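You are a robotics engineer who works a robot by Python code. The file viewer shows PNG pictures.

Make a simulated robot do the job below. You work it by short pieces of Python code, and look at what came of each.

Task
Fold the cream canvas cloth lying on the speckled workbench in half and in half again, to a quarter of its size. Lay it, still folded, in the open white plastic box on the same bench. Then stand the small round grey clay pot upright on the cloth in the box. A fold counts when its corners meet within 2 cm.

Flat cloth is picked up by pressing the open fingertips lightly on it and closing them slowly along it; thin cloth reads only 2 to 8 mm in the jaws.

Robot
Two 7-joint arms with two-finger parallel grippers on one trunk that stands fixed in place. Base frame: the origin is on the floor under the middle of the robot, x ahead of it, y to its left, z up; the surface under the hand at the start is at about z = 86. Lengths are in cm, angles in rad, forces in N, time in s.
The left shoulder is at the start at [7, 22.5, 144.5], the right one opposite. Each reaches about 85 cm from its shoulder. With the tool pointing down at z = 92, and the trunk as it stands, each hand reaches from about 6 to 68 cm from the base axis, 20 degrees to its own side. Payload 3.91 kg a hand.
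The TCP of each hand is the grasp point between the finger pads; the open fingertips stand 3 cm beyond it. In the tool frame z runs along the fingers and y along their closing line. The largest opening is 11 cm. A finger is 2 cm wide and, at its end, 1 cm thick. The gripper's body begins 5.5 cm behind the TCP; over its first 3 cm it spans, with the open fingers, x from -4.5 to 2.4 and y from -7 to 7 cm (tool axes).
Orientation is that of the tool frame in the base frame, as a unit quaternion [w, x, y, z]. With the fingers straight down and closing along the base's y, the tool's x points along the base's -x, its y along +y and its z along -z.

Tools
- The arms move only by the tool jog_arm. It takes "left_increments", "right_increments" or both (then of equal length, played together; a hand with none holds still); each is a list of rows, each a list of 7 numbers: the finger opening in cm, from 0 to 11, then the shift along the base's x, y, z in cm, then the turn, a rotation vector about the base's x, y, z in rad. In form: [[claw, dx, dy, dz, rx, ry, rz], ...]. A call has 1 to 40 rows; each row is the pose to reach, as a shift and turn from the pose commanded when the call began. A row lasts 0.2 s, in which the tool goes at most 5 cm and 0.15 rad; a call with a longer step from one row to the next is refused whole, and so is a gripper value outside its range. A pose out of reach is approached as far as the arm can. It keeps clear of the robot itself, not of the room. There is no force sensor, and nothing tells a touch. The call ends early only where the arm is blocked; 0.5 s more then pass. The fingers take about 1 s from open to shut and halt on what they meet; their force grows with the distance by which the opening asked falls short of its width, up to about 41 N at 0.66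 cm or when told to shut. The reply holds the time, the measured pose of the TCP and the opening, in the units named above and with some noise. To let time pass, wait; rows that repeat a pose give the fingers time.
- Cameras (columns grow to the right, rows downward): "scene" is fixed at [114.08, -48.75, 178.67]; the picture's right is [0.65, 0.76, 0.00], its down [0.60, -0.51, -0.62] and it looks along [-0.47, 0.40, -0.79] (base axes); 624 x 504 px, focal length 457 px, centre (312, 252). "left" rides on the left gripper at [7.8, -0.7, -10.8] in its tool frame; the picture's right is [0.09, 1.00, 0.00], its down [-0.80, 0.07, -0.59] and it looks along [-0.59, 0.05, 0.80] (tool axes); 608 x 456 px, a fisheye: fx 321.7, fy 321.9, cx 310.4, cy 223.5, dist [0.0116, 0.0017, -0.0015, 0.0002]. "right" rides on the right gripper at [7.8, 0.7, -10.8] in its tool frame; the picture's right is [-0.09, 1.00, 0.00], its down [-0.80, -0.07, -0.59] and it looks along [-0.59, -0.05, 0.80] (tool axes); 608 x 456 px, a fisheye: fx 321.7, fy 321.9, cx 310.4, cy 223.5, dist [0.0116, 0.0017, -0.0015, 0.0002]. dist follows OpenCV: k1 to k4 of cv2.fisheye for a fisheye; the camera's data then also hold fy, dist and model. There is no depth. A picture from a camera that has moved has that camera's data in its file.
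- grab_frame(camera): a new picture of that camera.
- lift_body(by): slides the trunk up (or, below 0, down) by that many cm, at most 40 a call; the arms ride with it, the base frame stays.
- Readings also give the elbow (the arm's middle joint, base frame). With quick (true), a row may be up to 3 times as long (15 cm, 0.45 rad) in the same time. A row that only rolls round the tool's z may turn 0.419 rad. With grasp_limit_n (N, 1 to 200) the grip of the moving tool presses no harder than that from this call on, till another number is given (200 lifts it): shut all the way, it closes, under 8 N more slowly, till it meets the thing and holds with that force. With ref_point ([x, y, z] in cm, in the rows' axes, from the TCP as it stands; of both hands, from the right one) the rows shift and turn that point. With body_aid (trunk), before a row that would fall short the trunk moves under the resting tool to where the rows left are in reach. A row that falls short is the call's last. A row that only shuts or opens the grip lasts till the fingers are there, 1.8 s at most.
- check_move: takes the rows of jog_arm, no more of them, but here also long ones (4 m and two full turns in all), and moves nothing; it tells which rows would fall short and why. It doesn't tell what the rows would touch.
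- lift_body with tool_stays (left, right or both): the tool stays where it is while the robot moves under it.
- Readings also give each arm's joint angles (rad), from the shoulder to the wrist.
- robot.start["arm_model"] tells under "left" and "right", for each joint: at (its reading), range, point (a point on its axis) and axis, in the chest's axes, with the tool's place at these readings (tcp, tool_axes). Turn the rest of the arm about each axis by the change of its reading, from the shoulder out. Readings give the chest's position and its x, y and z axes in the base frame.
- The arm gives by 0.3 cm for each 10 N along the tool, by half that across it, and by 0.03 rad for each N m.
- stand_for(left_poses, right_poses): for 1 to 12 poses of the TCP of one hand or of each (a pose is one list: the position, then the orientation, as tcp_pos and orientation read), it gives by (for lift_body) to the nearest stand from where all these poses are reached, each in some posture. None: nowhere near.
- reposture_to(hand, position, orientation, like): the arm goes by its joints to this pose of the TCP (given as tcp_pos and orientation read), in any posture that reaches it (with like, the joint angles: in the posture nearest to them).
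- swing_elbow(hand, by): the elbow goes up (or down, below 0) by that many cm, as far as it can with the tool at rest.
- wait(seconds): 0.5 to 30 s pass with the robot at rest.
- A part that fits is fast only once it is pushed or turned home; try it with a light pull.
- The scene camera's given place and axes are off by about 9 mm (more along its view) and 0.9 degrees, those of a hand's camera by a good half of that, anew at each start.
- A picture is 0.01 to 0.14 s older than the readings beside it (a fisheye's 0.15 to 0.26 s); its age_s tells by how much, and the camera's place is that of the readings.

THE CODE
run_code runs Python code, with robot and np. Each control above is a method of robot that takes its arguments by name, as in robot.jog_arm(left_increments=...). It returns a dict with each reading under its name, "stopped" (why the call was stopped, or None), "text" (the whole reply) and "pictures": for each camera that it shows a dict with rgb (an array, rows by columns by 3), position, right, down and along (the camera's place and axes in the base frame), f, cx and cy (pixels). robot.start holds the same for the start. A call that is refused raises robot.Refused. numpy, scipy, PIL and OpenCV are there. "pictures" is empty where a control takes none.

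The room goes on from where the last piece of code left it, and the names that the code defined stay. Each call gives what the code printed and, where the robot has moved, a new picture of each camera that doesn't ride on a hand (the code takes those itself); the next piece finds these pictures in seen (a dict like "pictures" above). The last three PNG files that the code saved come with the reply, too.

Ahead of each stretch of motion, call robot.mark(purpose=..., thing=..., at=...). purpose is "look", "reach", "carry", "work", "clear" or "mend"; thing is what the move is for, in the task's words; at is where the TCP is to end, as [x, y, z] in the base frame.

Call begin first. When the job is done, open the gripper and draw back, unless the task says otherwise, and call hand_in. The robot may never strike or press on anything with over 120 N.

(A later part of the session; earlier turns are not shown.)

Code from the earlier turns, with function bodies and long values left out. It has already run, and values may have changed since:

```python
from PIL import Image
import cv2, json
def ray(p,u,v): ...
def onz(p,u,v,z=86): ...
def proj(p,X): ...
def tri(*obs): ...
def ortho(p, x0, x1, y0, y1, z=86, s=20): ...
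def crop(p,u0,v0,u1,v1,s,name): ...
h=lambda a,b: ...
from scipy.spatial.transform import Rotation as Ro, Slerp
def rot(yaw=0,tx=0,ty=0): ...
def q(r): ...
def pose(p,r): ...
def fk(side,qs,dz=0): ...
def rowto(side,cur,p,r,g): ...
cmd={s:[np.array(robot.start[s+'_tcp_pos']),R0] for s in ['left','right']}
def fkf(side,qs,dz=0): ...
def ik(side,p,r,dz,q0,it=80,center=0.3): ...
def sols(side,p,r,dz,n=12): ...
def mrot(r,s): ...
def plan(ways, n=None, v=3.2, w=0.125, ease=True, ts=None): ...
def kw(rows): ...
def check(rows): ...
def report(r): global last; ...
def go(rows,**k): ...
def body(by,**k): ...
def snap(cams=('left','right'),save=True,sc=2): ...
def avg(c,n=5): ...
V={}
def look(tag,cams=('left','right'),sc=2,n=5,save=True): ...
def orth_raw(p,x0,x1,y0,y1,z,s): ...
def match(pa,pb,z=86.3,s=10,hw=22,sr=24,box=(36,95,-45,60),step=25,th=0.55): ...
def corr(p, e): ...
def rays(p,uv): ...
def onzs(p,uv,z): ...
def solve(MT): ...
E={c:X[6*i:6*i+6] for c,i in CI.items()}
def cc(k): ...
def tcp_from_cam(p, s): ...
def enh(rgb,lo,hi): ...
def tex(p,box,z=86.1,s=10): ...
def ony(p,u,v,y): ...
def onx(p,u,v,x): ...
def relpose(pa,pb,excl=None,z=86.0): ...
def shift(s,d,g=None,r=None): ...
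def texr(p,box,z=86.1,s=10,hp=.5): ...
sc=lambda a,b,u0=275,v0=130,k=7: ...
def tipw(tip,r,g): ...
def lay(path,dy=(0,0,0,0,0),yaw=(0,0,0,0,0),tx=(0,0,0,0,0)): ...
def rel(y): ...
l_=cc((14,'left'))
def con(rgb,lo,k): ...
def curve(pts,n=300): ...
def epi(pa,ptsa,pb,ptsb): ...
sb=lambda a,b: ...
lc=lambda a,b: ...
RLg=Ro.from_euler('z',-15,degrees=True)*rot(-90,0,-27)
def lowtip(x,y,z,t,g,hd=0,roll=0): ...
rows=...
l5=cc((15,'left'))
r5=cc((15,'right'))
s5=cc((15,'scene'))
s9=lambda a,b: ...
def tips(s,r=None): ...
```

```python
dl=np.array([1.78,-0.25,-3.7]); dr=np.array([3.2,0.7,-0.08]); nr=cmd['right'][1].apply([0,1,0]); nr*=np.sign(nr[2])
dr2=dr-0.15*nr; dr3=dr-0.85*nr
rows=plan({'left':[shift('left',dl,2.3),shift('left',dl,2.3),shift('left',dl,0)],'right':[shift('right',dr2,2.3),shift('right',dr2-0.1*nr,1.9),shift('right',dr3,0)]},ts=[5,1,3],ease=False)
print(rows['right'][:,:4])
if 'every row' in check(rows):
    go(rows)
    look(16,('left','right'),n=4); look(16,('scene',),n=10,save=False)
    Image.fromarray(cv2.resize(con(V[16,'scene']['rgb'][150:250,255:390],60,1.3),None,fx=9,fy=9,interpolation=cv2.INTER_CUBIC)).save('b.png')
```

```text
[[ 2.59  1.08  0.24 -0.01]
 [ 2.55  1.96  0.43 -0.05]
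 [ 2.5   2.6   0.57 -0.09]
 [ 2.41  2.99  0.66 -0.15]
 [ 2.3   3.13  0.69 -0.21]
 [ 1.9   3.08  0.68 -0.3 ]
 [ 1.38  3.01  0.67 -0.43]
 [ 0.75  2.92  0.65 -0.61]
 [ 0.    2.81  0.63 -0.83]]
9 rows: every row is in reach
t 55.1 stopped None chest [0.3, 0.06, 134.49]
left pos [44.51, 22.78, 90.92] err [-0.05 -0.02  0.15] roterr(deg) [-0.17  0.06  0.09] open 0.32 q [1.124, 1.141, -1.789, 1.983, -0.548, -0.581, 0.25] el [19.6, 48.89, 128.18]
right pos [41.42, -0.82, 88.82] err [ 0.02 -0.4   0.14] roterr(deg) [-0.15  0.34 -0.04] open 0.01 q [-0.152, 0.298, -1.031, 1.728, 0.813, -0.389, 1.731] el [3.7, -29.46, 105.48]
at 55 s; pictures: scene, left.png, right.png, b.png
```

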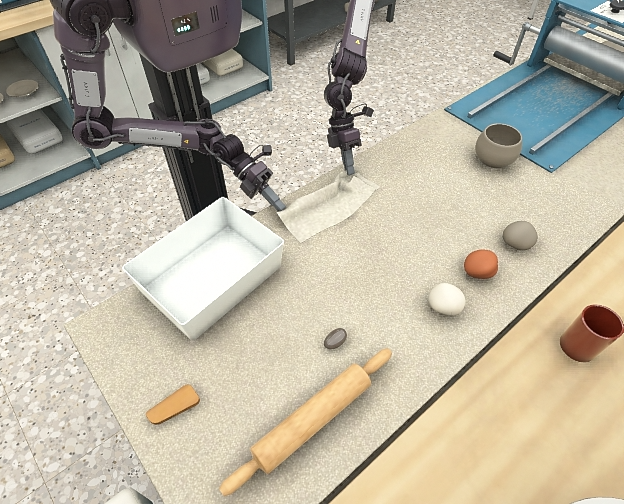

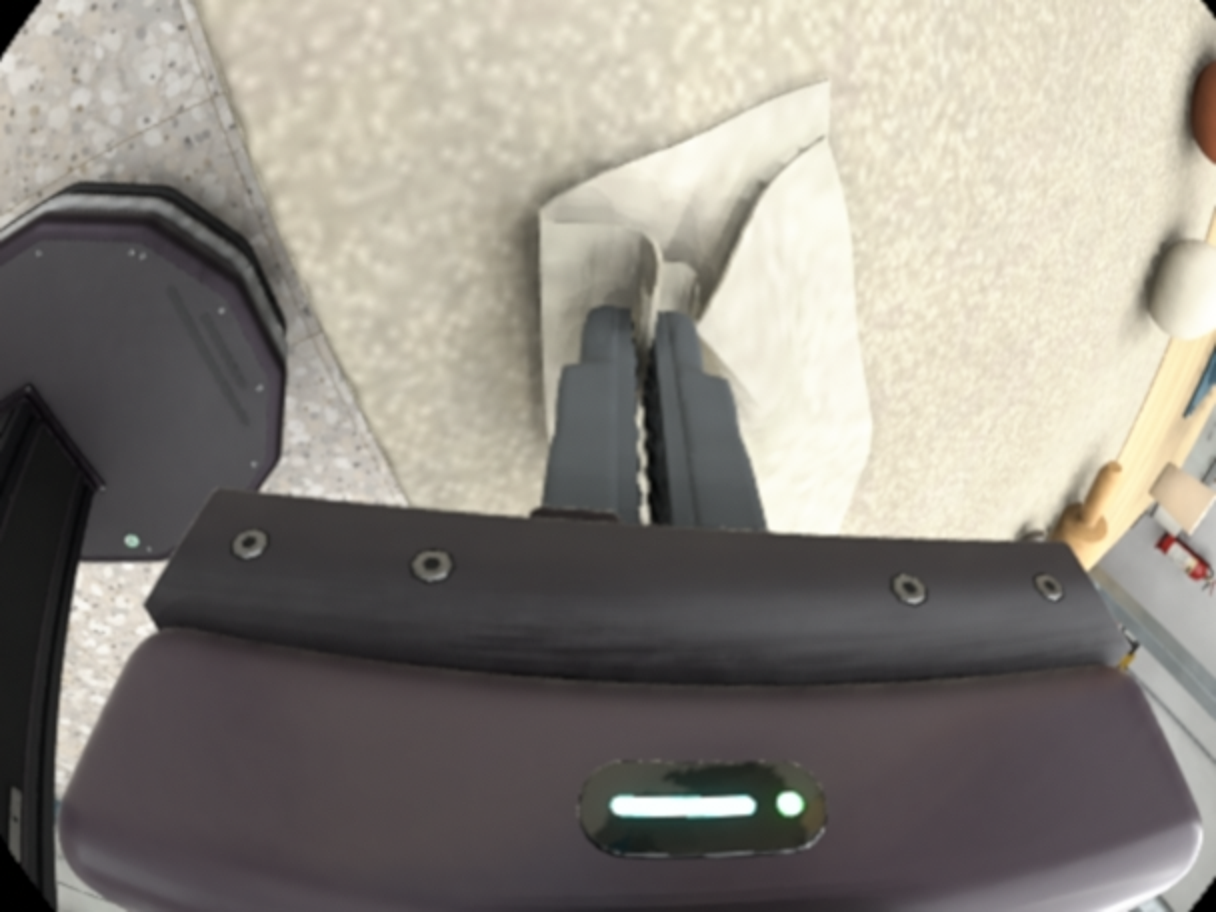

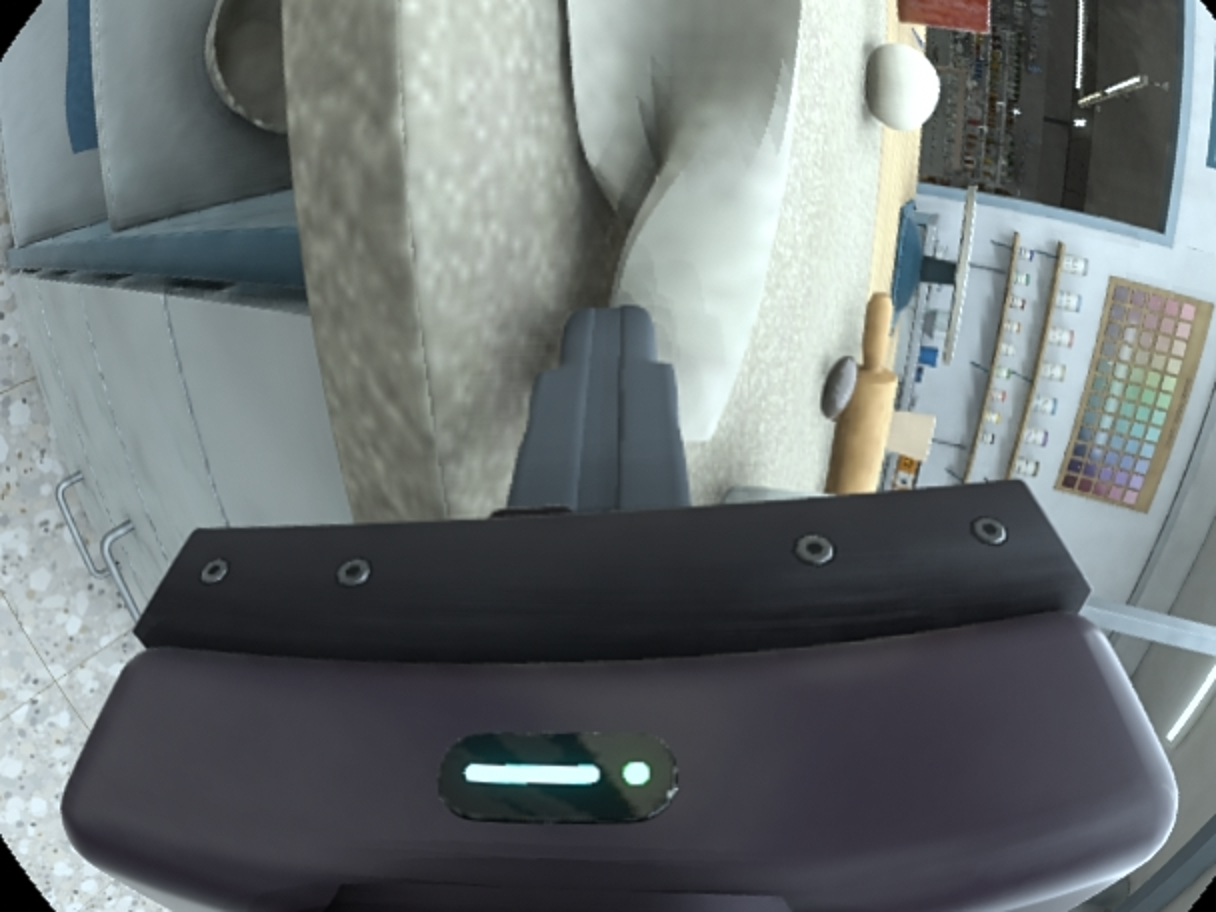

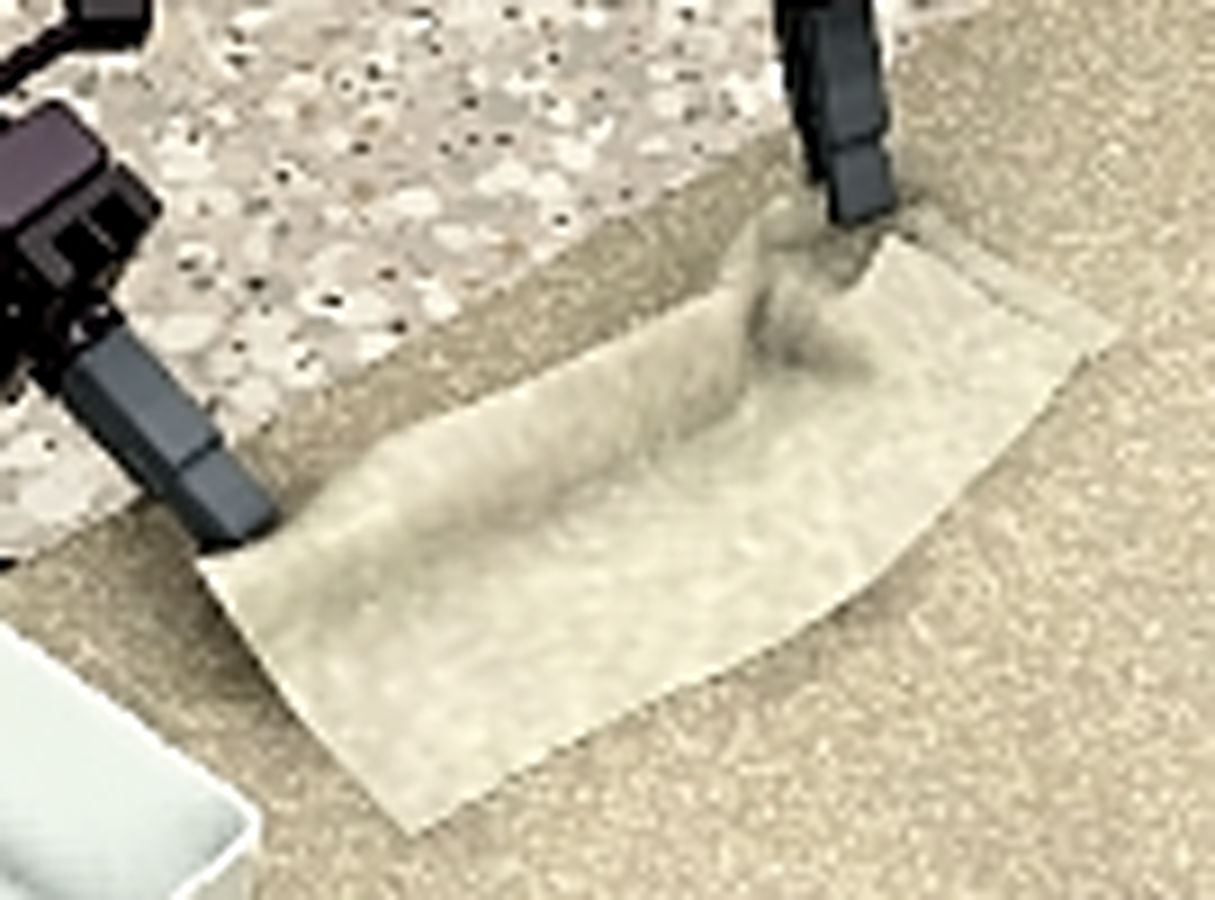

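```python
r6=cc((16,'right')); s6=cc((16,'scene')); r6=corr(avg('right',10),E['right'])
print(tips('right'))
print('tip',[onz(s6,*s9(198,562),z) for z in [86.5,87,87.5,88,88.5]])
print('R rear');epi(r6,[h(*q_) for q_ in [(612,300),(620,270),(635,225),(655,185),(670,160)]],s6,[s9(*q_) for q_ in [(198,560),(250,540),(290,512),(330,480),(385,437)]])
print('R edge');epi(r6,[h(*q_) for q_ in [(690,440),(710,438),(725,400)]],s6,[s9(*q_) for q_ in [(198,562),(290,700),(412,835)]])
Image.fromarray(cv2.resize(con(r6['rgb'][30:240,250:420],60,1.4),None,fx=5,fy=5,interpolation=cv2.INTER_CUBIC)).save('c.png')
ps=avg('scene',20)
Image.fromarray(cv2.resize(con(ps['rgb'][190:245,262:325],90,1.6),None,fx=16,fy=16,interpolation=cv2.INTER_CUBIC)).save('b.png')
```

```text
[array([44.02, -0.37, 87.39]), array([44.02, -0.37, 87.4 ])]
tip [array([42.85, -1.73, 86.5 ]), array([43.24, -2.  , 87.  ]), array([43.63, -2.26, 87.5 ]), array([44.02, -2.52, 88.  ]), array([44.42, -2.78, 88.5 ])]
R rear
[305.8 149.8] [([43.8, 0.8, 87.5], np.float64(0.0))]
[309.8 134.8] [([43.8, 1.6, 87.7], np.float64(0.0))]
[317.2 112.2] [([43.9, 2.6, 88.0], np.float64(0.02))]
[327.2  92.2] [([44.1, 3.5, 88.5], np.float64(0.0))]
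[334.8  79.8] [([44.2, 4.1, 88.7], np.float64(0.02))]
R edge
[344.8 219.8] [([45.2, -3.1, 89.0], np.float64(0.0))]
[354.8 218.8] [([46.1, -3.4, 89.2], np.float64(0.0))]
[362.2 199.8] [([49.7, -3.8, 88.3], np.float64(0.0))]
at 55 s; pictures: c.png, b.png
```

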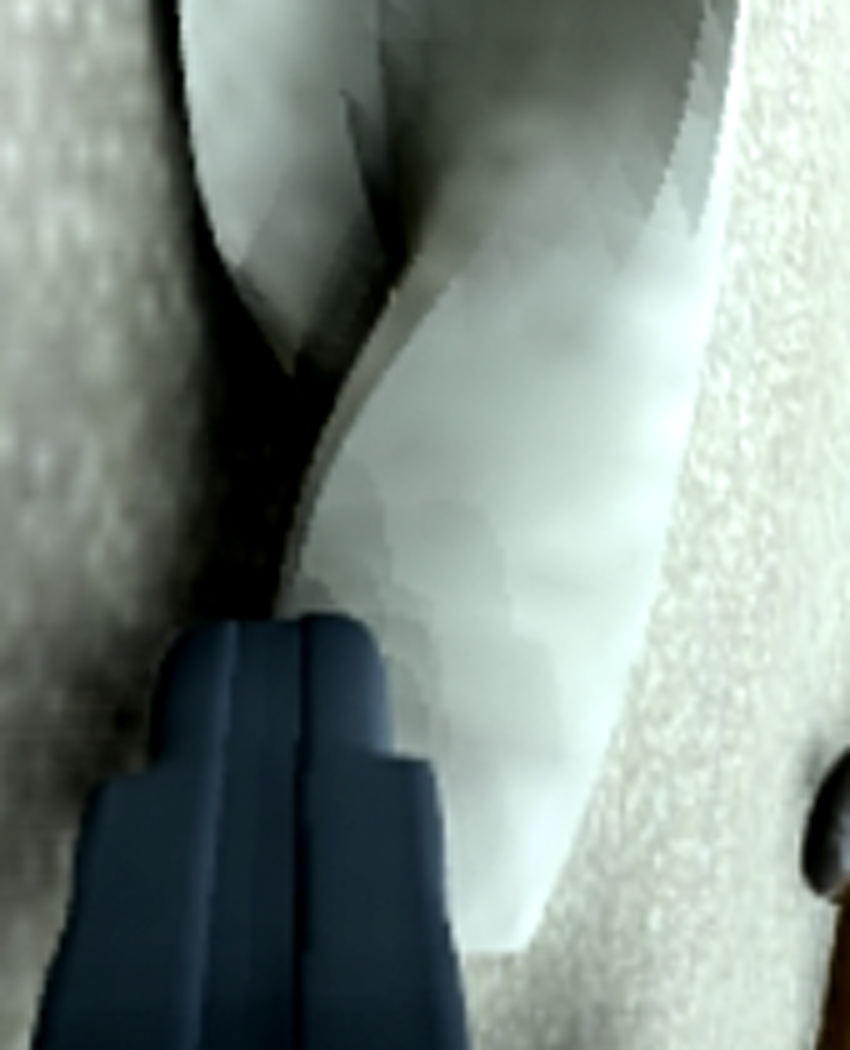

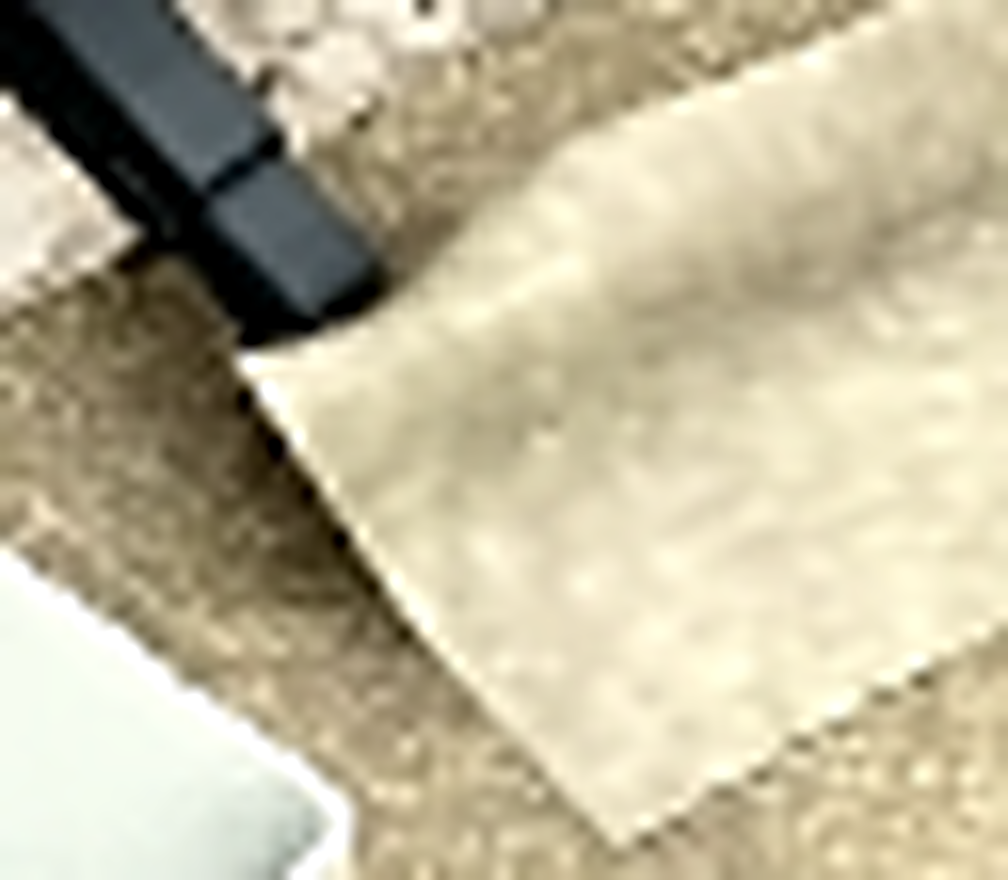

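```python
robot.mark(purpose='mend',thing='cream canvas cloth',at=[44.4,-0.6,89.3])
RP=rot(-80,0,-8)
rows=plan({'right':[tipw([42.8,-0.2,88.6],rot(-80,0,-55),0),tipw([43.5,-0.2,90.8],rot(-80,0,-28),0),tipw([44.8,-0.3,90.0],RP,0),tipw([44.8,-0.3,87.5],RP,0),tipw([44.8,-0.3,85.95],RP,0)]},ts=[1.5,3.8,3,2,2],ease=False)
if 'every row' in check(rows):
    go(rows); print(tips('right'))
    look(17,('right',),n=4); look(17,('scene',),n=10,save=False)
    Image.fromarray(cv2.resize(con(V[17,'scene']['rgb'][150:250,255:390],60,1.3),None,fx=9,fy=9,interpolation=cv2.INTER_CUBIC)).save('b.png')
```

```text
14 rows: every row is in reach
t 59.0 stopped None chest [0.28, 0.05, 134.51]
left pos [44.43, 22.72, 91.04] err [-0.13 -0.08  0.27] roterr(deg) [0.   0.2  0.12] open 0.32 q [1.155, 1.136, -1.827, 1.984, -0.539, -0.579, 0.26] el [19.71, 48.94, 128.28]
right pos [44.45, -0.69, 89.33] err [ 0.07 -0.39  0.41] roterr(deg) [-0.09 -0.15 -0.16] open 0.01 q [0.209, -0.026, -0.815, 1.525, 0.988, -1.606, 1.223] el [14.46, -20.61, 105.44]
[array([44.87, -0.7 , 86.36]), array([44.88, -0.69, 86.36])]
at 59 s; pictures: scene, right.png, b.png
```

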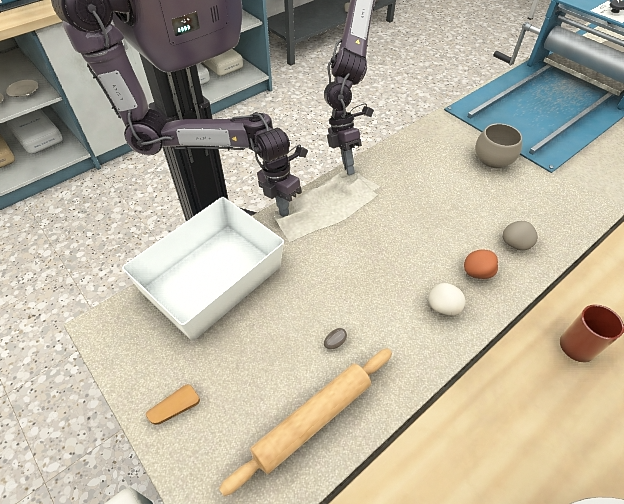

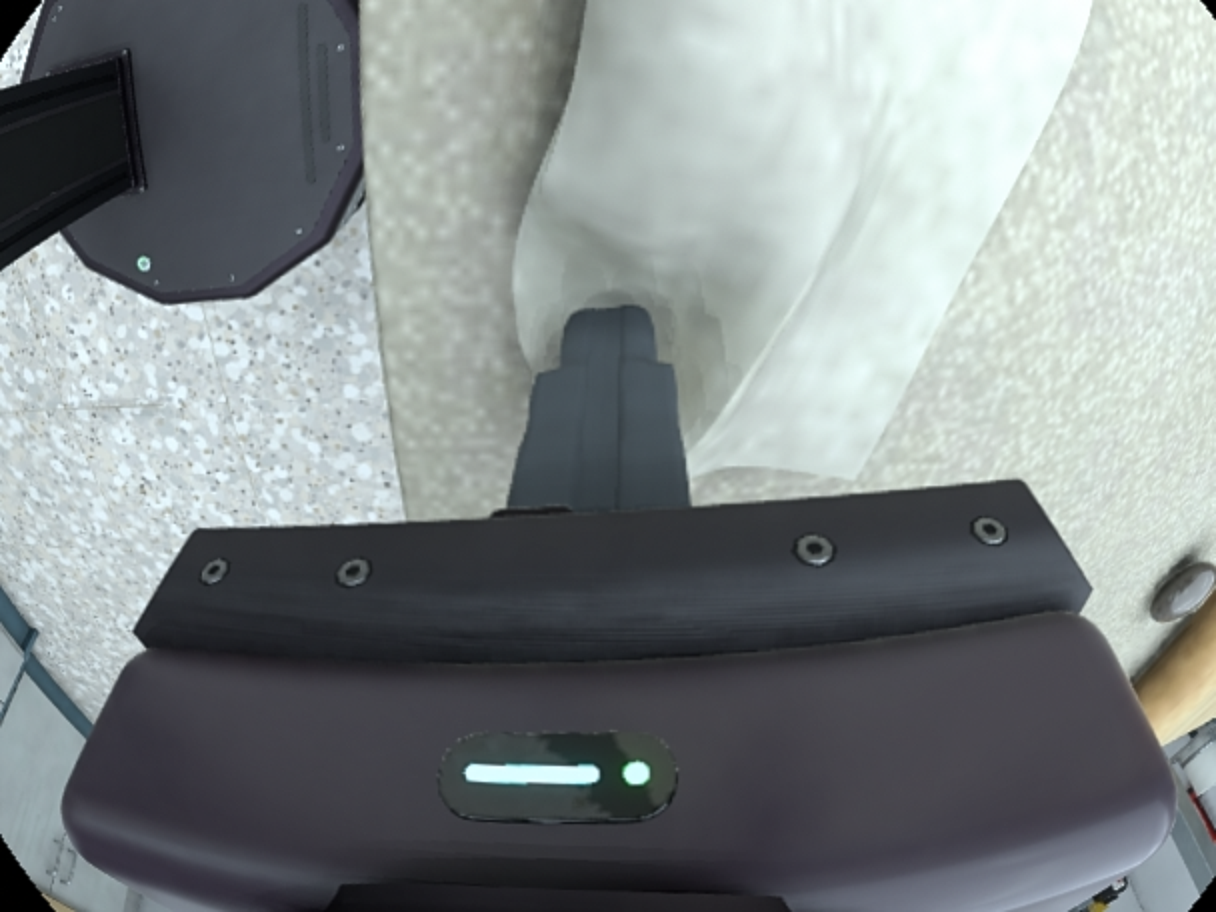

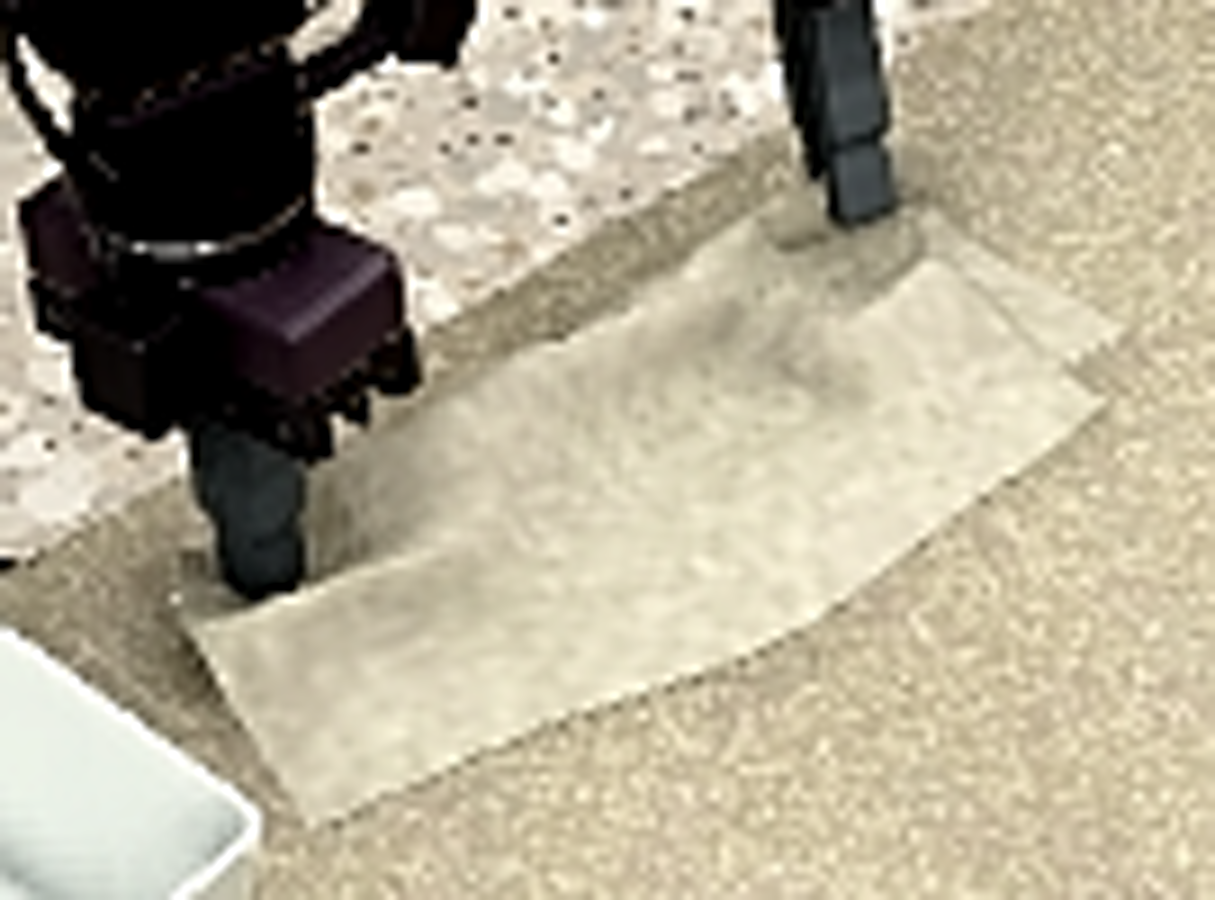

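```python
robot.mark(purpose='mend',thing='cream canvas cloth',at=[37.7,25,89.6])
rows=plan({'left':[tipw([43.5,24.0,88.0],Ro.from_euler('z',-8,degrees=True)*rot(-90,0,-36),0),tipw([39.9,25.0,87.5],rot(-90,0,-50),0)],
           'right':[tipw([43.3,-0.3,85.92],RP,0),tipw([40.8,-0.3,85.92],RP,0)]},ts=[5,5])
if 'every row' in check(rows):
    go(rows); print(tips('right'),tips('left'))
    look(18,('left','right'),n=4); look(18,('scene',),n=12,save=False)
    Image.fromarray(np.vstack([con(ortho(cc((18,'scene')),34,62,-12,34,86.2,s=24),100,1.6)])).save('b.png')
```

```text
12 rows: every row is in reach
t 61.9 stopped None chest [0.32, 0.1, 134.49]
left pos [37.55, 24.93, 89.7] err [-0.05 -0.07  0.27] roterr(deg) [-0.22  0.06 -0.1 ] open 0.32 q [0.787, 1.159, -2.128, 2.073, 0.892, -0.775, -0.457] el [15.71, 49.53, 123.73]
right pos [40.6, -0.58, 89.41] err [ 0.22 -0.28  0.52] roterr(deg) [ 0.16 -0.37  0.02] open 0.01 q [0.166, 0.066, -0.932, 1.651, 1.052, -1.635, 1.278] el [13.1, -23.13, 104.99]
[array([41.03, -0.57, 86.44]), array([41.04, -0.57, 86.44])] [array([39.74, 24.92, 87.65]), array([39.95, 24.92, 87.89])]
at 62 s; pictures: scene, left.png, right.png, b.png
```

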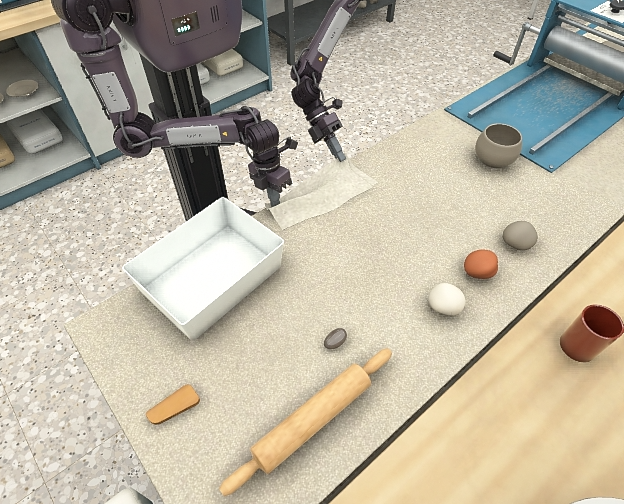

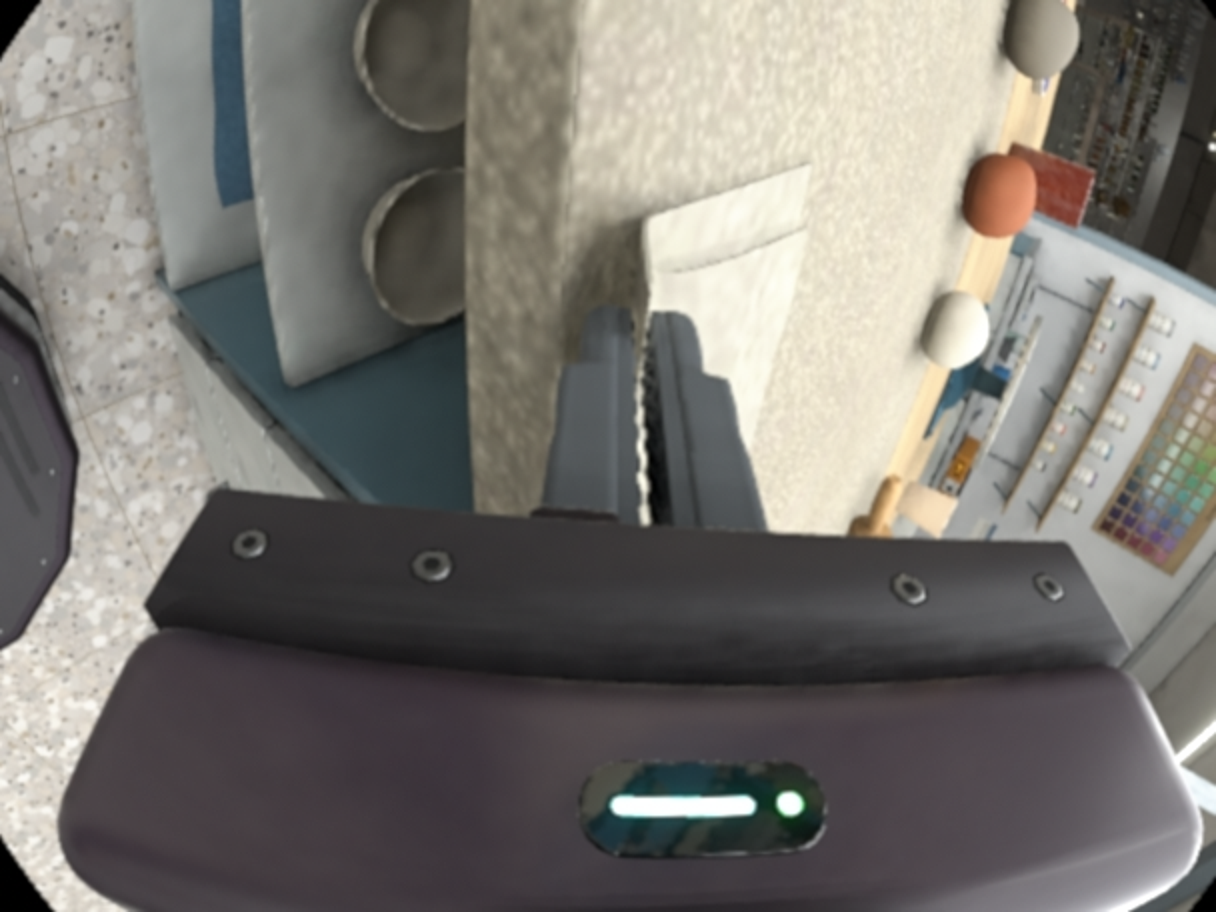

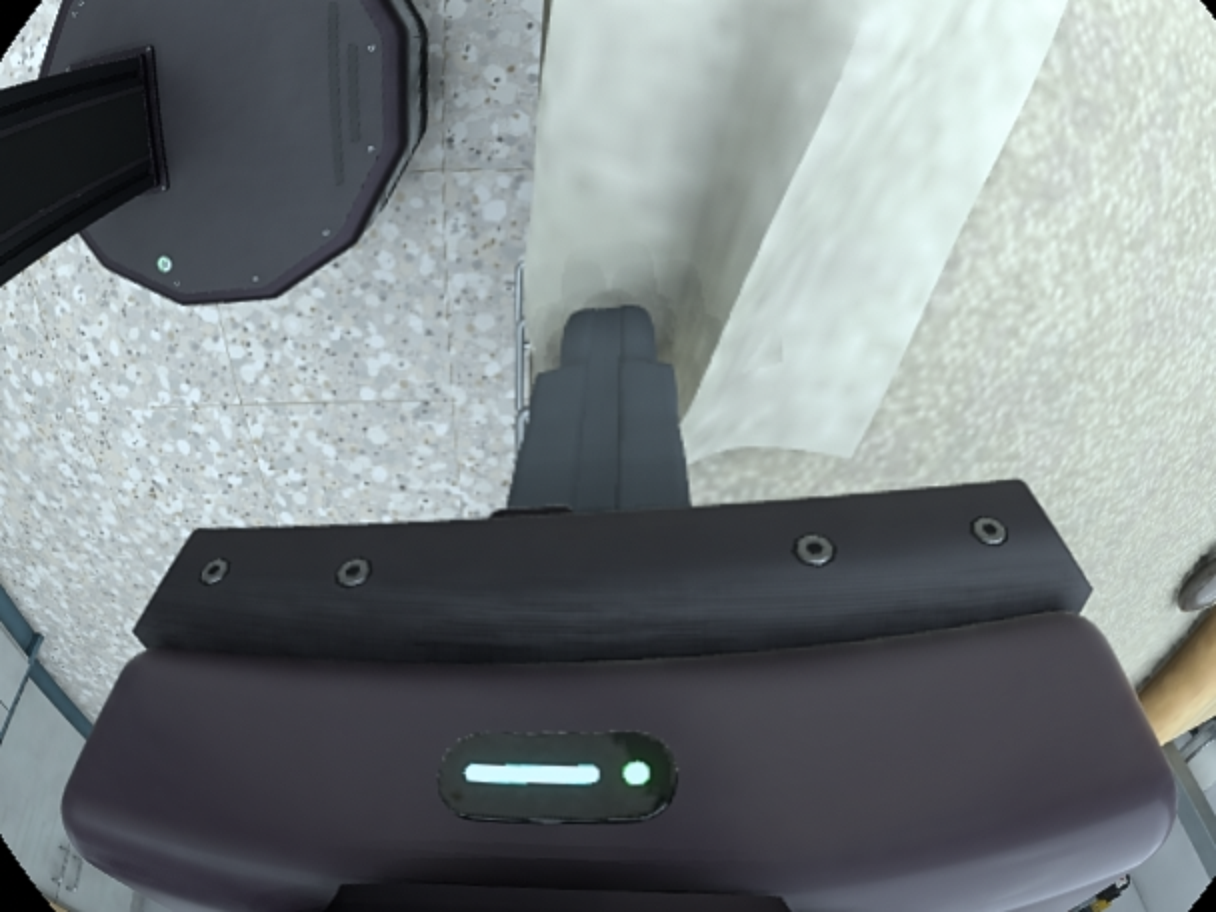

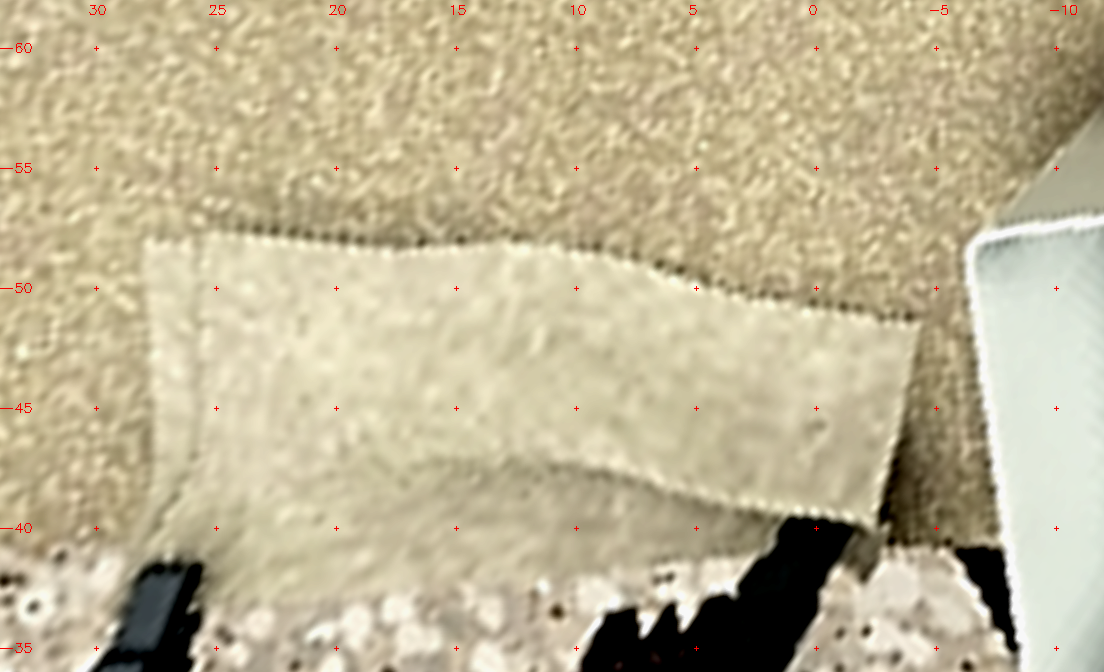

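```python
r8=cc((18,'right')); s8=cc((18,'scene')); l8=cc((18,'left'))
print([onz(r8,*h(*q_),86.5) for q_ in [(528,350),(527,300),(535,150),(550,5)]])
print([onz(r8,*h(*q_),87.5) for q_ in [(528,350),(527,300),(535,150),(550,5)]])
print('corner',onz(r8,*h(853,458),86.3),'L',onz(l8,*h(811,164),86.2),onz(l8,*h(806,228),86.3))
print('edge',[onz(cc((15,'right')),*h(*q_),86.0) for q_ in [(467,20),(472,200),(480,320)]],[onz(cc((17,'right')),*h(*q_),86.0) for q_ in [(365,200),(380,330),(400,490)]])
ps=avg('scene',16)
Image.fromarray(cv2.resize(con(ps['rgb'][150:240,255:385],90,1.6),None,fx=9,fy=9,interpolation=cv2.INTER_CUBIC)).save('b.png')
```

```text
[array([38.81, -0.74, 86.5 ]), array([38.78,  0.56, 86.5 ]), array([38.88,  4.04, 86.5 ]), array([39.04,  7.11, 86.5 ])]
[array([38.79, -0.21, 87.5 ]), array([38.76,  1.  , 87.5 ]), array([38.86,  4.22, 87.5 ]), array([39.01,  7.07, 87.5 ])]
corner [48.64 -4.44 86.3 ] L [51.88 27.95 86.2 ] [52.47 25.25 86.3 ]
edge [array([39.23,  6.69, 86.  ]), array([39.12,  2.59, 86.  ]), array([39.07, -0.25, 86.  ])] [array([39.1 ,  2.85, 86.  ]), array([39.15, -0.43, 86.  ]), array([39.04, -5.54, 86.  ])]
at 62 s; pictures: b.png
```

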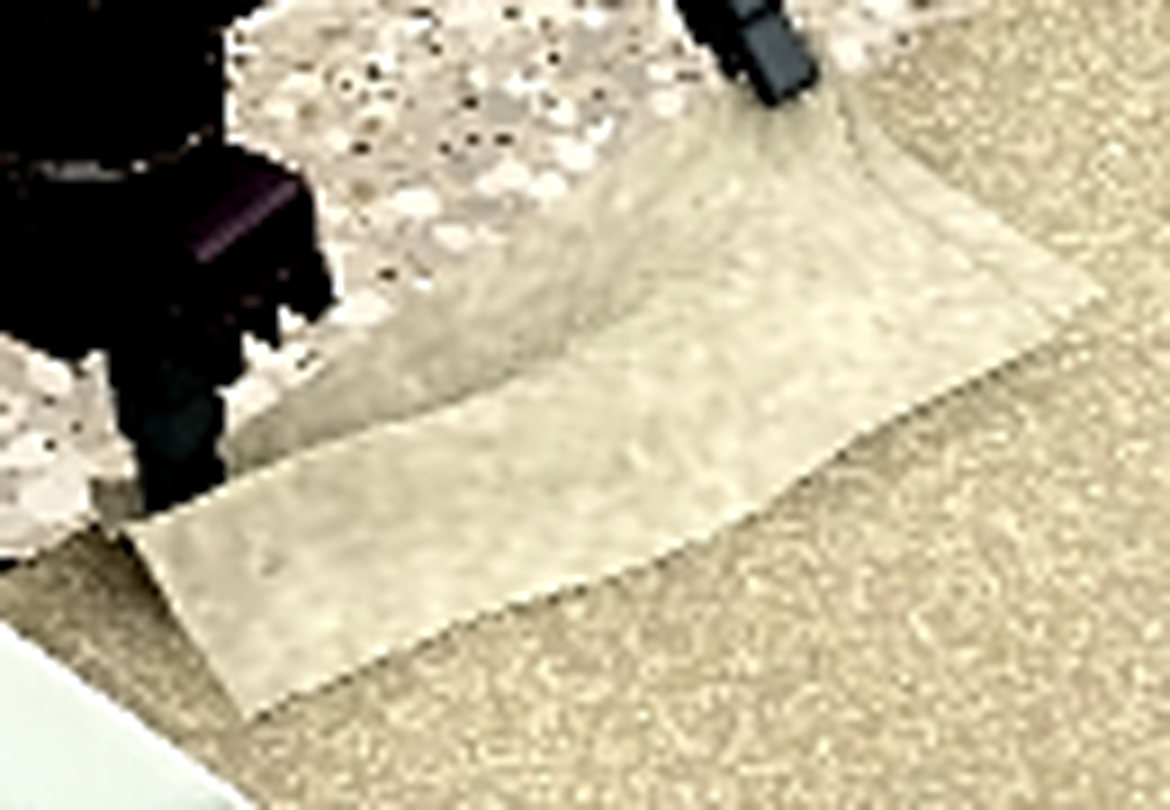

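```python
robot.mark(purpose='mend',thing='cream canvas cloth',at=[33.5,-1.2,88.2])
rows=plan({'right':[tipw([38.95,-0.3,85.98],RP,0),tipw([38.7,-0.3,87.3],RP,0),tipw([35.5,-0.3,88.6],rot(-80,0,-25),1),lowtip(34.8,-0.5,85.6,60,3,10)]},ts=[4,1.5,3,5],ease=False)
if 'every row' in check(rows):
    go(rows); print(tips('right'))
    look(19,('right',),n=6); look(19,('scene',),n=14,save=False)
    Image.fromarray(cv2.resize(con(V[19,'scene']['rgb'][150:240,245:385],70,1.4),None,fx=9,fy=9,interpolation=cv2.INTER_CUBIC)).save('b.png')
```

```text
14 rows: right hand would fall short: row 13, 14 (row 13: joint 3, 5 at its end (1 is at the shoulder); short by 0.5 cm and 0.087 rad; another posture of the arm reaches the last pose; with body_aid the robot looks for a place from which the rows are in reach)
at 62 s; pictures: scene
```

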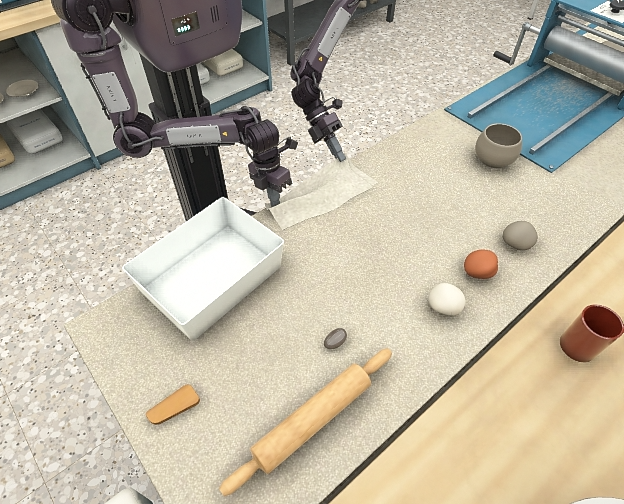

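```python
for t,hd in [(62,18),(60,24),(55,15),(50,10)]:
    rows=plan({'right':[tipw([38.95,-0.3,85.98],RP,0),tipw([38.7,-0.3,87.3],RP,0),tipw([35.5,-0.5,88.6],Ro.from_euler('z',hd*.8,degrees=True)*rot(-90,0,-25),1),lowtip(34.8,-1,85.4,t,3,hd)]},ts=[4,1.5,3,5],ease=False)
    print(t,hd,end=' ')
    if 'every row' in check(rows):
        go(rows); print(tips('right'))
        look(19,('right',),n=6); look(19,('scene',),n=14,save=False)
        Image.fromarray(cv2.resize(con(V[19,'scene']['rgb'][150:240,245:385],70,1.4),None,fx=9,fy=9,interpolation=cv2.INTER_CUBIC)).save('b.png')
        break
```

```text
62 18 14 rows: every row is in reach
t 65.1 stopped None chest [0.17, 0.04, 134.56]
left pos [37.57, 24.98, 89.77] err [-0.03 -0.02  0.34] roterr(deg) [0.   0.06 0.18] open 0.32 q [0.789, 1.159, -2.124, 2.072, 0.885, -0.778, -0.452] el [15.71, 49.53, 123.73]
right pos [32.69, -2.03, 88.32] err [-0.26 -0.43  0.19] roterr(deg) [-0.12 -0.    0.06] open 3.01 q [-0.339, 0.469, -1.059, 1.876, 0.764, -0.244, 1.705] el [-1.38, -34.66, 108.39]
[array([34.54, -1.43, 85.58]), array([35.88, -0.99, 88.24])]
at 65 s; pictures: scene, right.png, b.png
```

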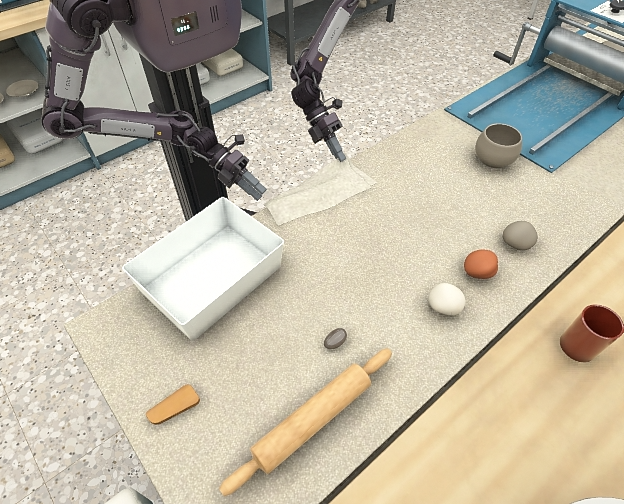

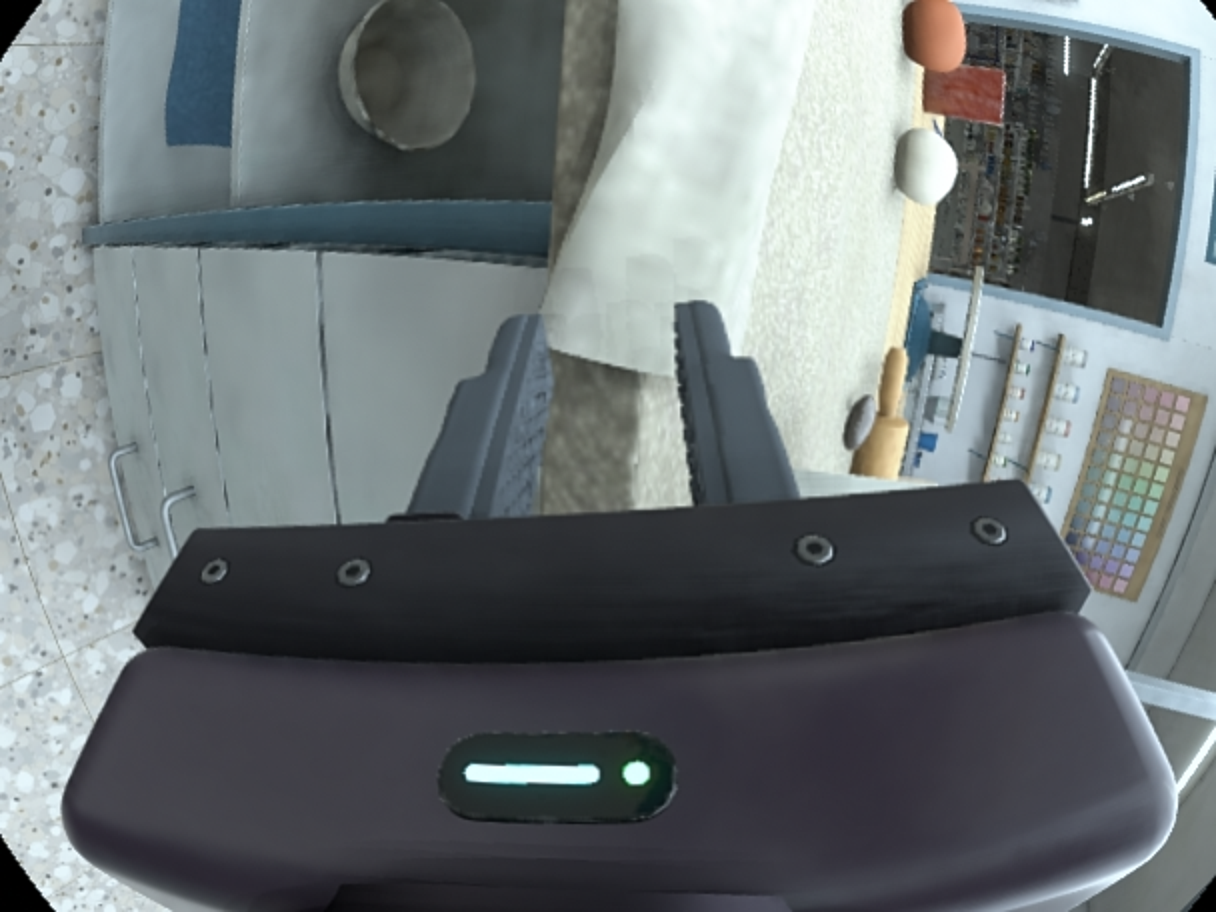

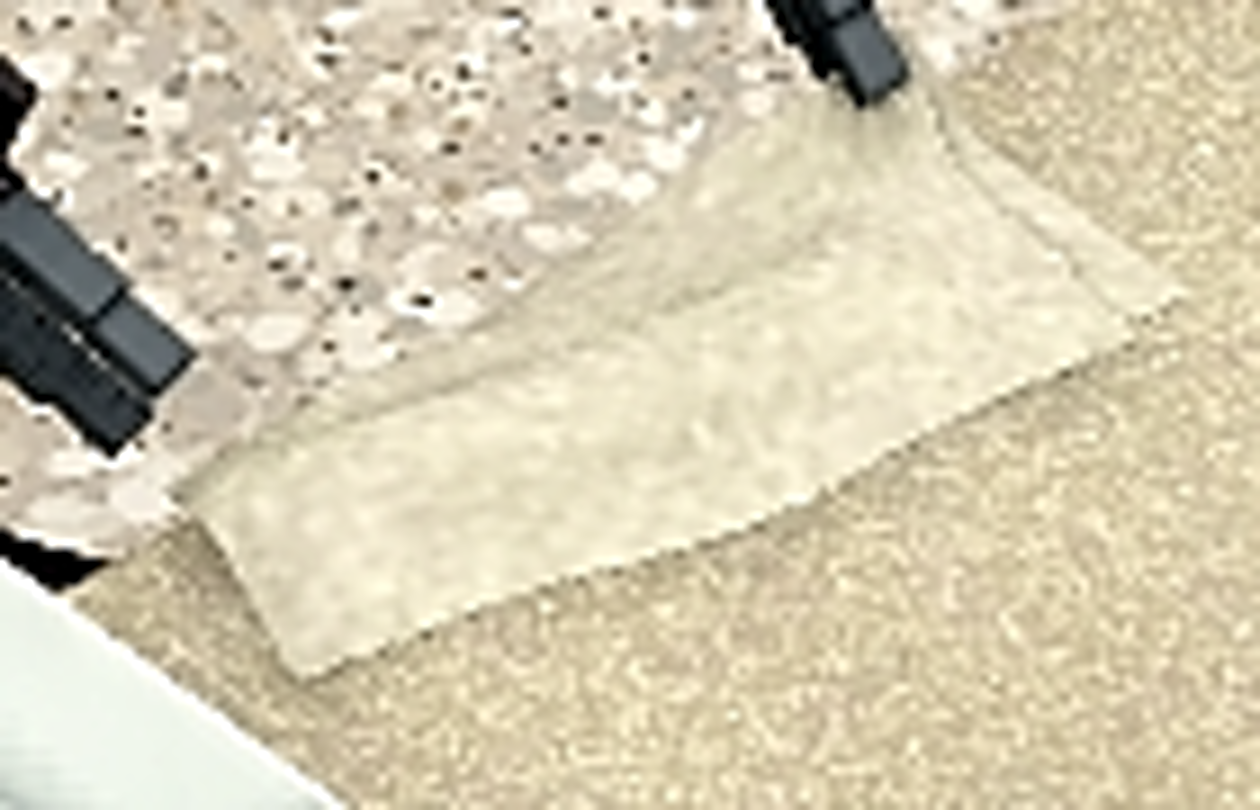

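```python
r9=cc((19,'right')); s9_=cc((19,'scene'))
sb=lambda a,b:(245+a/9-.5,150+b/9-.5)
print('tip',tri((r9,*h(535,343)),(s9_,*sb(170,497))))
print('rear');epi(r9,[h(*q_) for q_ in [(543,310),(552,275),(572,225),(595,165),(612,90),(617,20)]],s9_,[sb(*q_) for q_ in [(170,495),(240,445),(330,380),(440,325),(540,275),(640,205)]])
print('edge');epi(r9,[h(*q_) for q_ in [(552,349),(600,362),(640,371),(672,376)]],s9_,[sb(*q_) for q_ in [(170,497),(210,525),(245,590),(300,680)]])
Image.fromarray(cv2.resize(con(r9['rgb'][0:240,230:420],40,1.2),None,fx=4,fy=4,interpolation=cv2.INTER_CUBIC)).save('c.png')
```

```text
tip (array([36.17, -1.68, 83.9 ]), [0.15, 0.15])
rear
[271.2 154.8] [([36.2, -0.9, 84.1], np.float64(0.0))]
[275.8 137.2] [([36.2, 0.1, 84.3], np.float64(0.0))]
[285.8 112.2] [([36.4, 1.5, 84.7], np.float64(0.02))]
[297.2  82.2] [([36.6, 3.2, 85.2], np.float64(0.02))]
[305.8  44.8] [([36.7, 5.3, 85.6], np.float64(0.02))]
[308.2   9.8] [([36.9, 7.3, 85.5], np.float64(0.0))]
edge
[275.8 174.2] [([36.5, -1.9, 84.3], np.float64(0.28))]
[299.8 180.8] [([37.4, -2.3, 85.3], np.float64(0.12))]
[319.8 185.2] [([38.2, -2.7, 86.2], np.float64(0.0))]
[335.8 187.8] [([39.2, -2.9, 86.8], np.float64(0.0))]
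at 65 s; pictures: c.png
```

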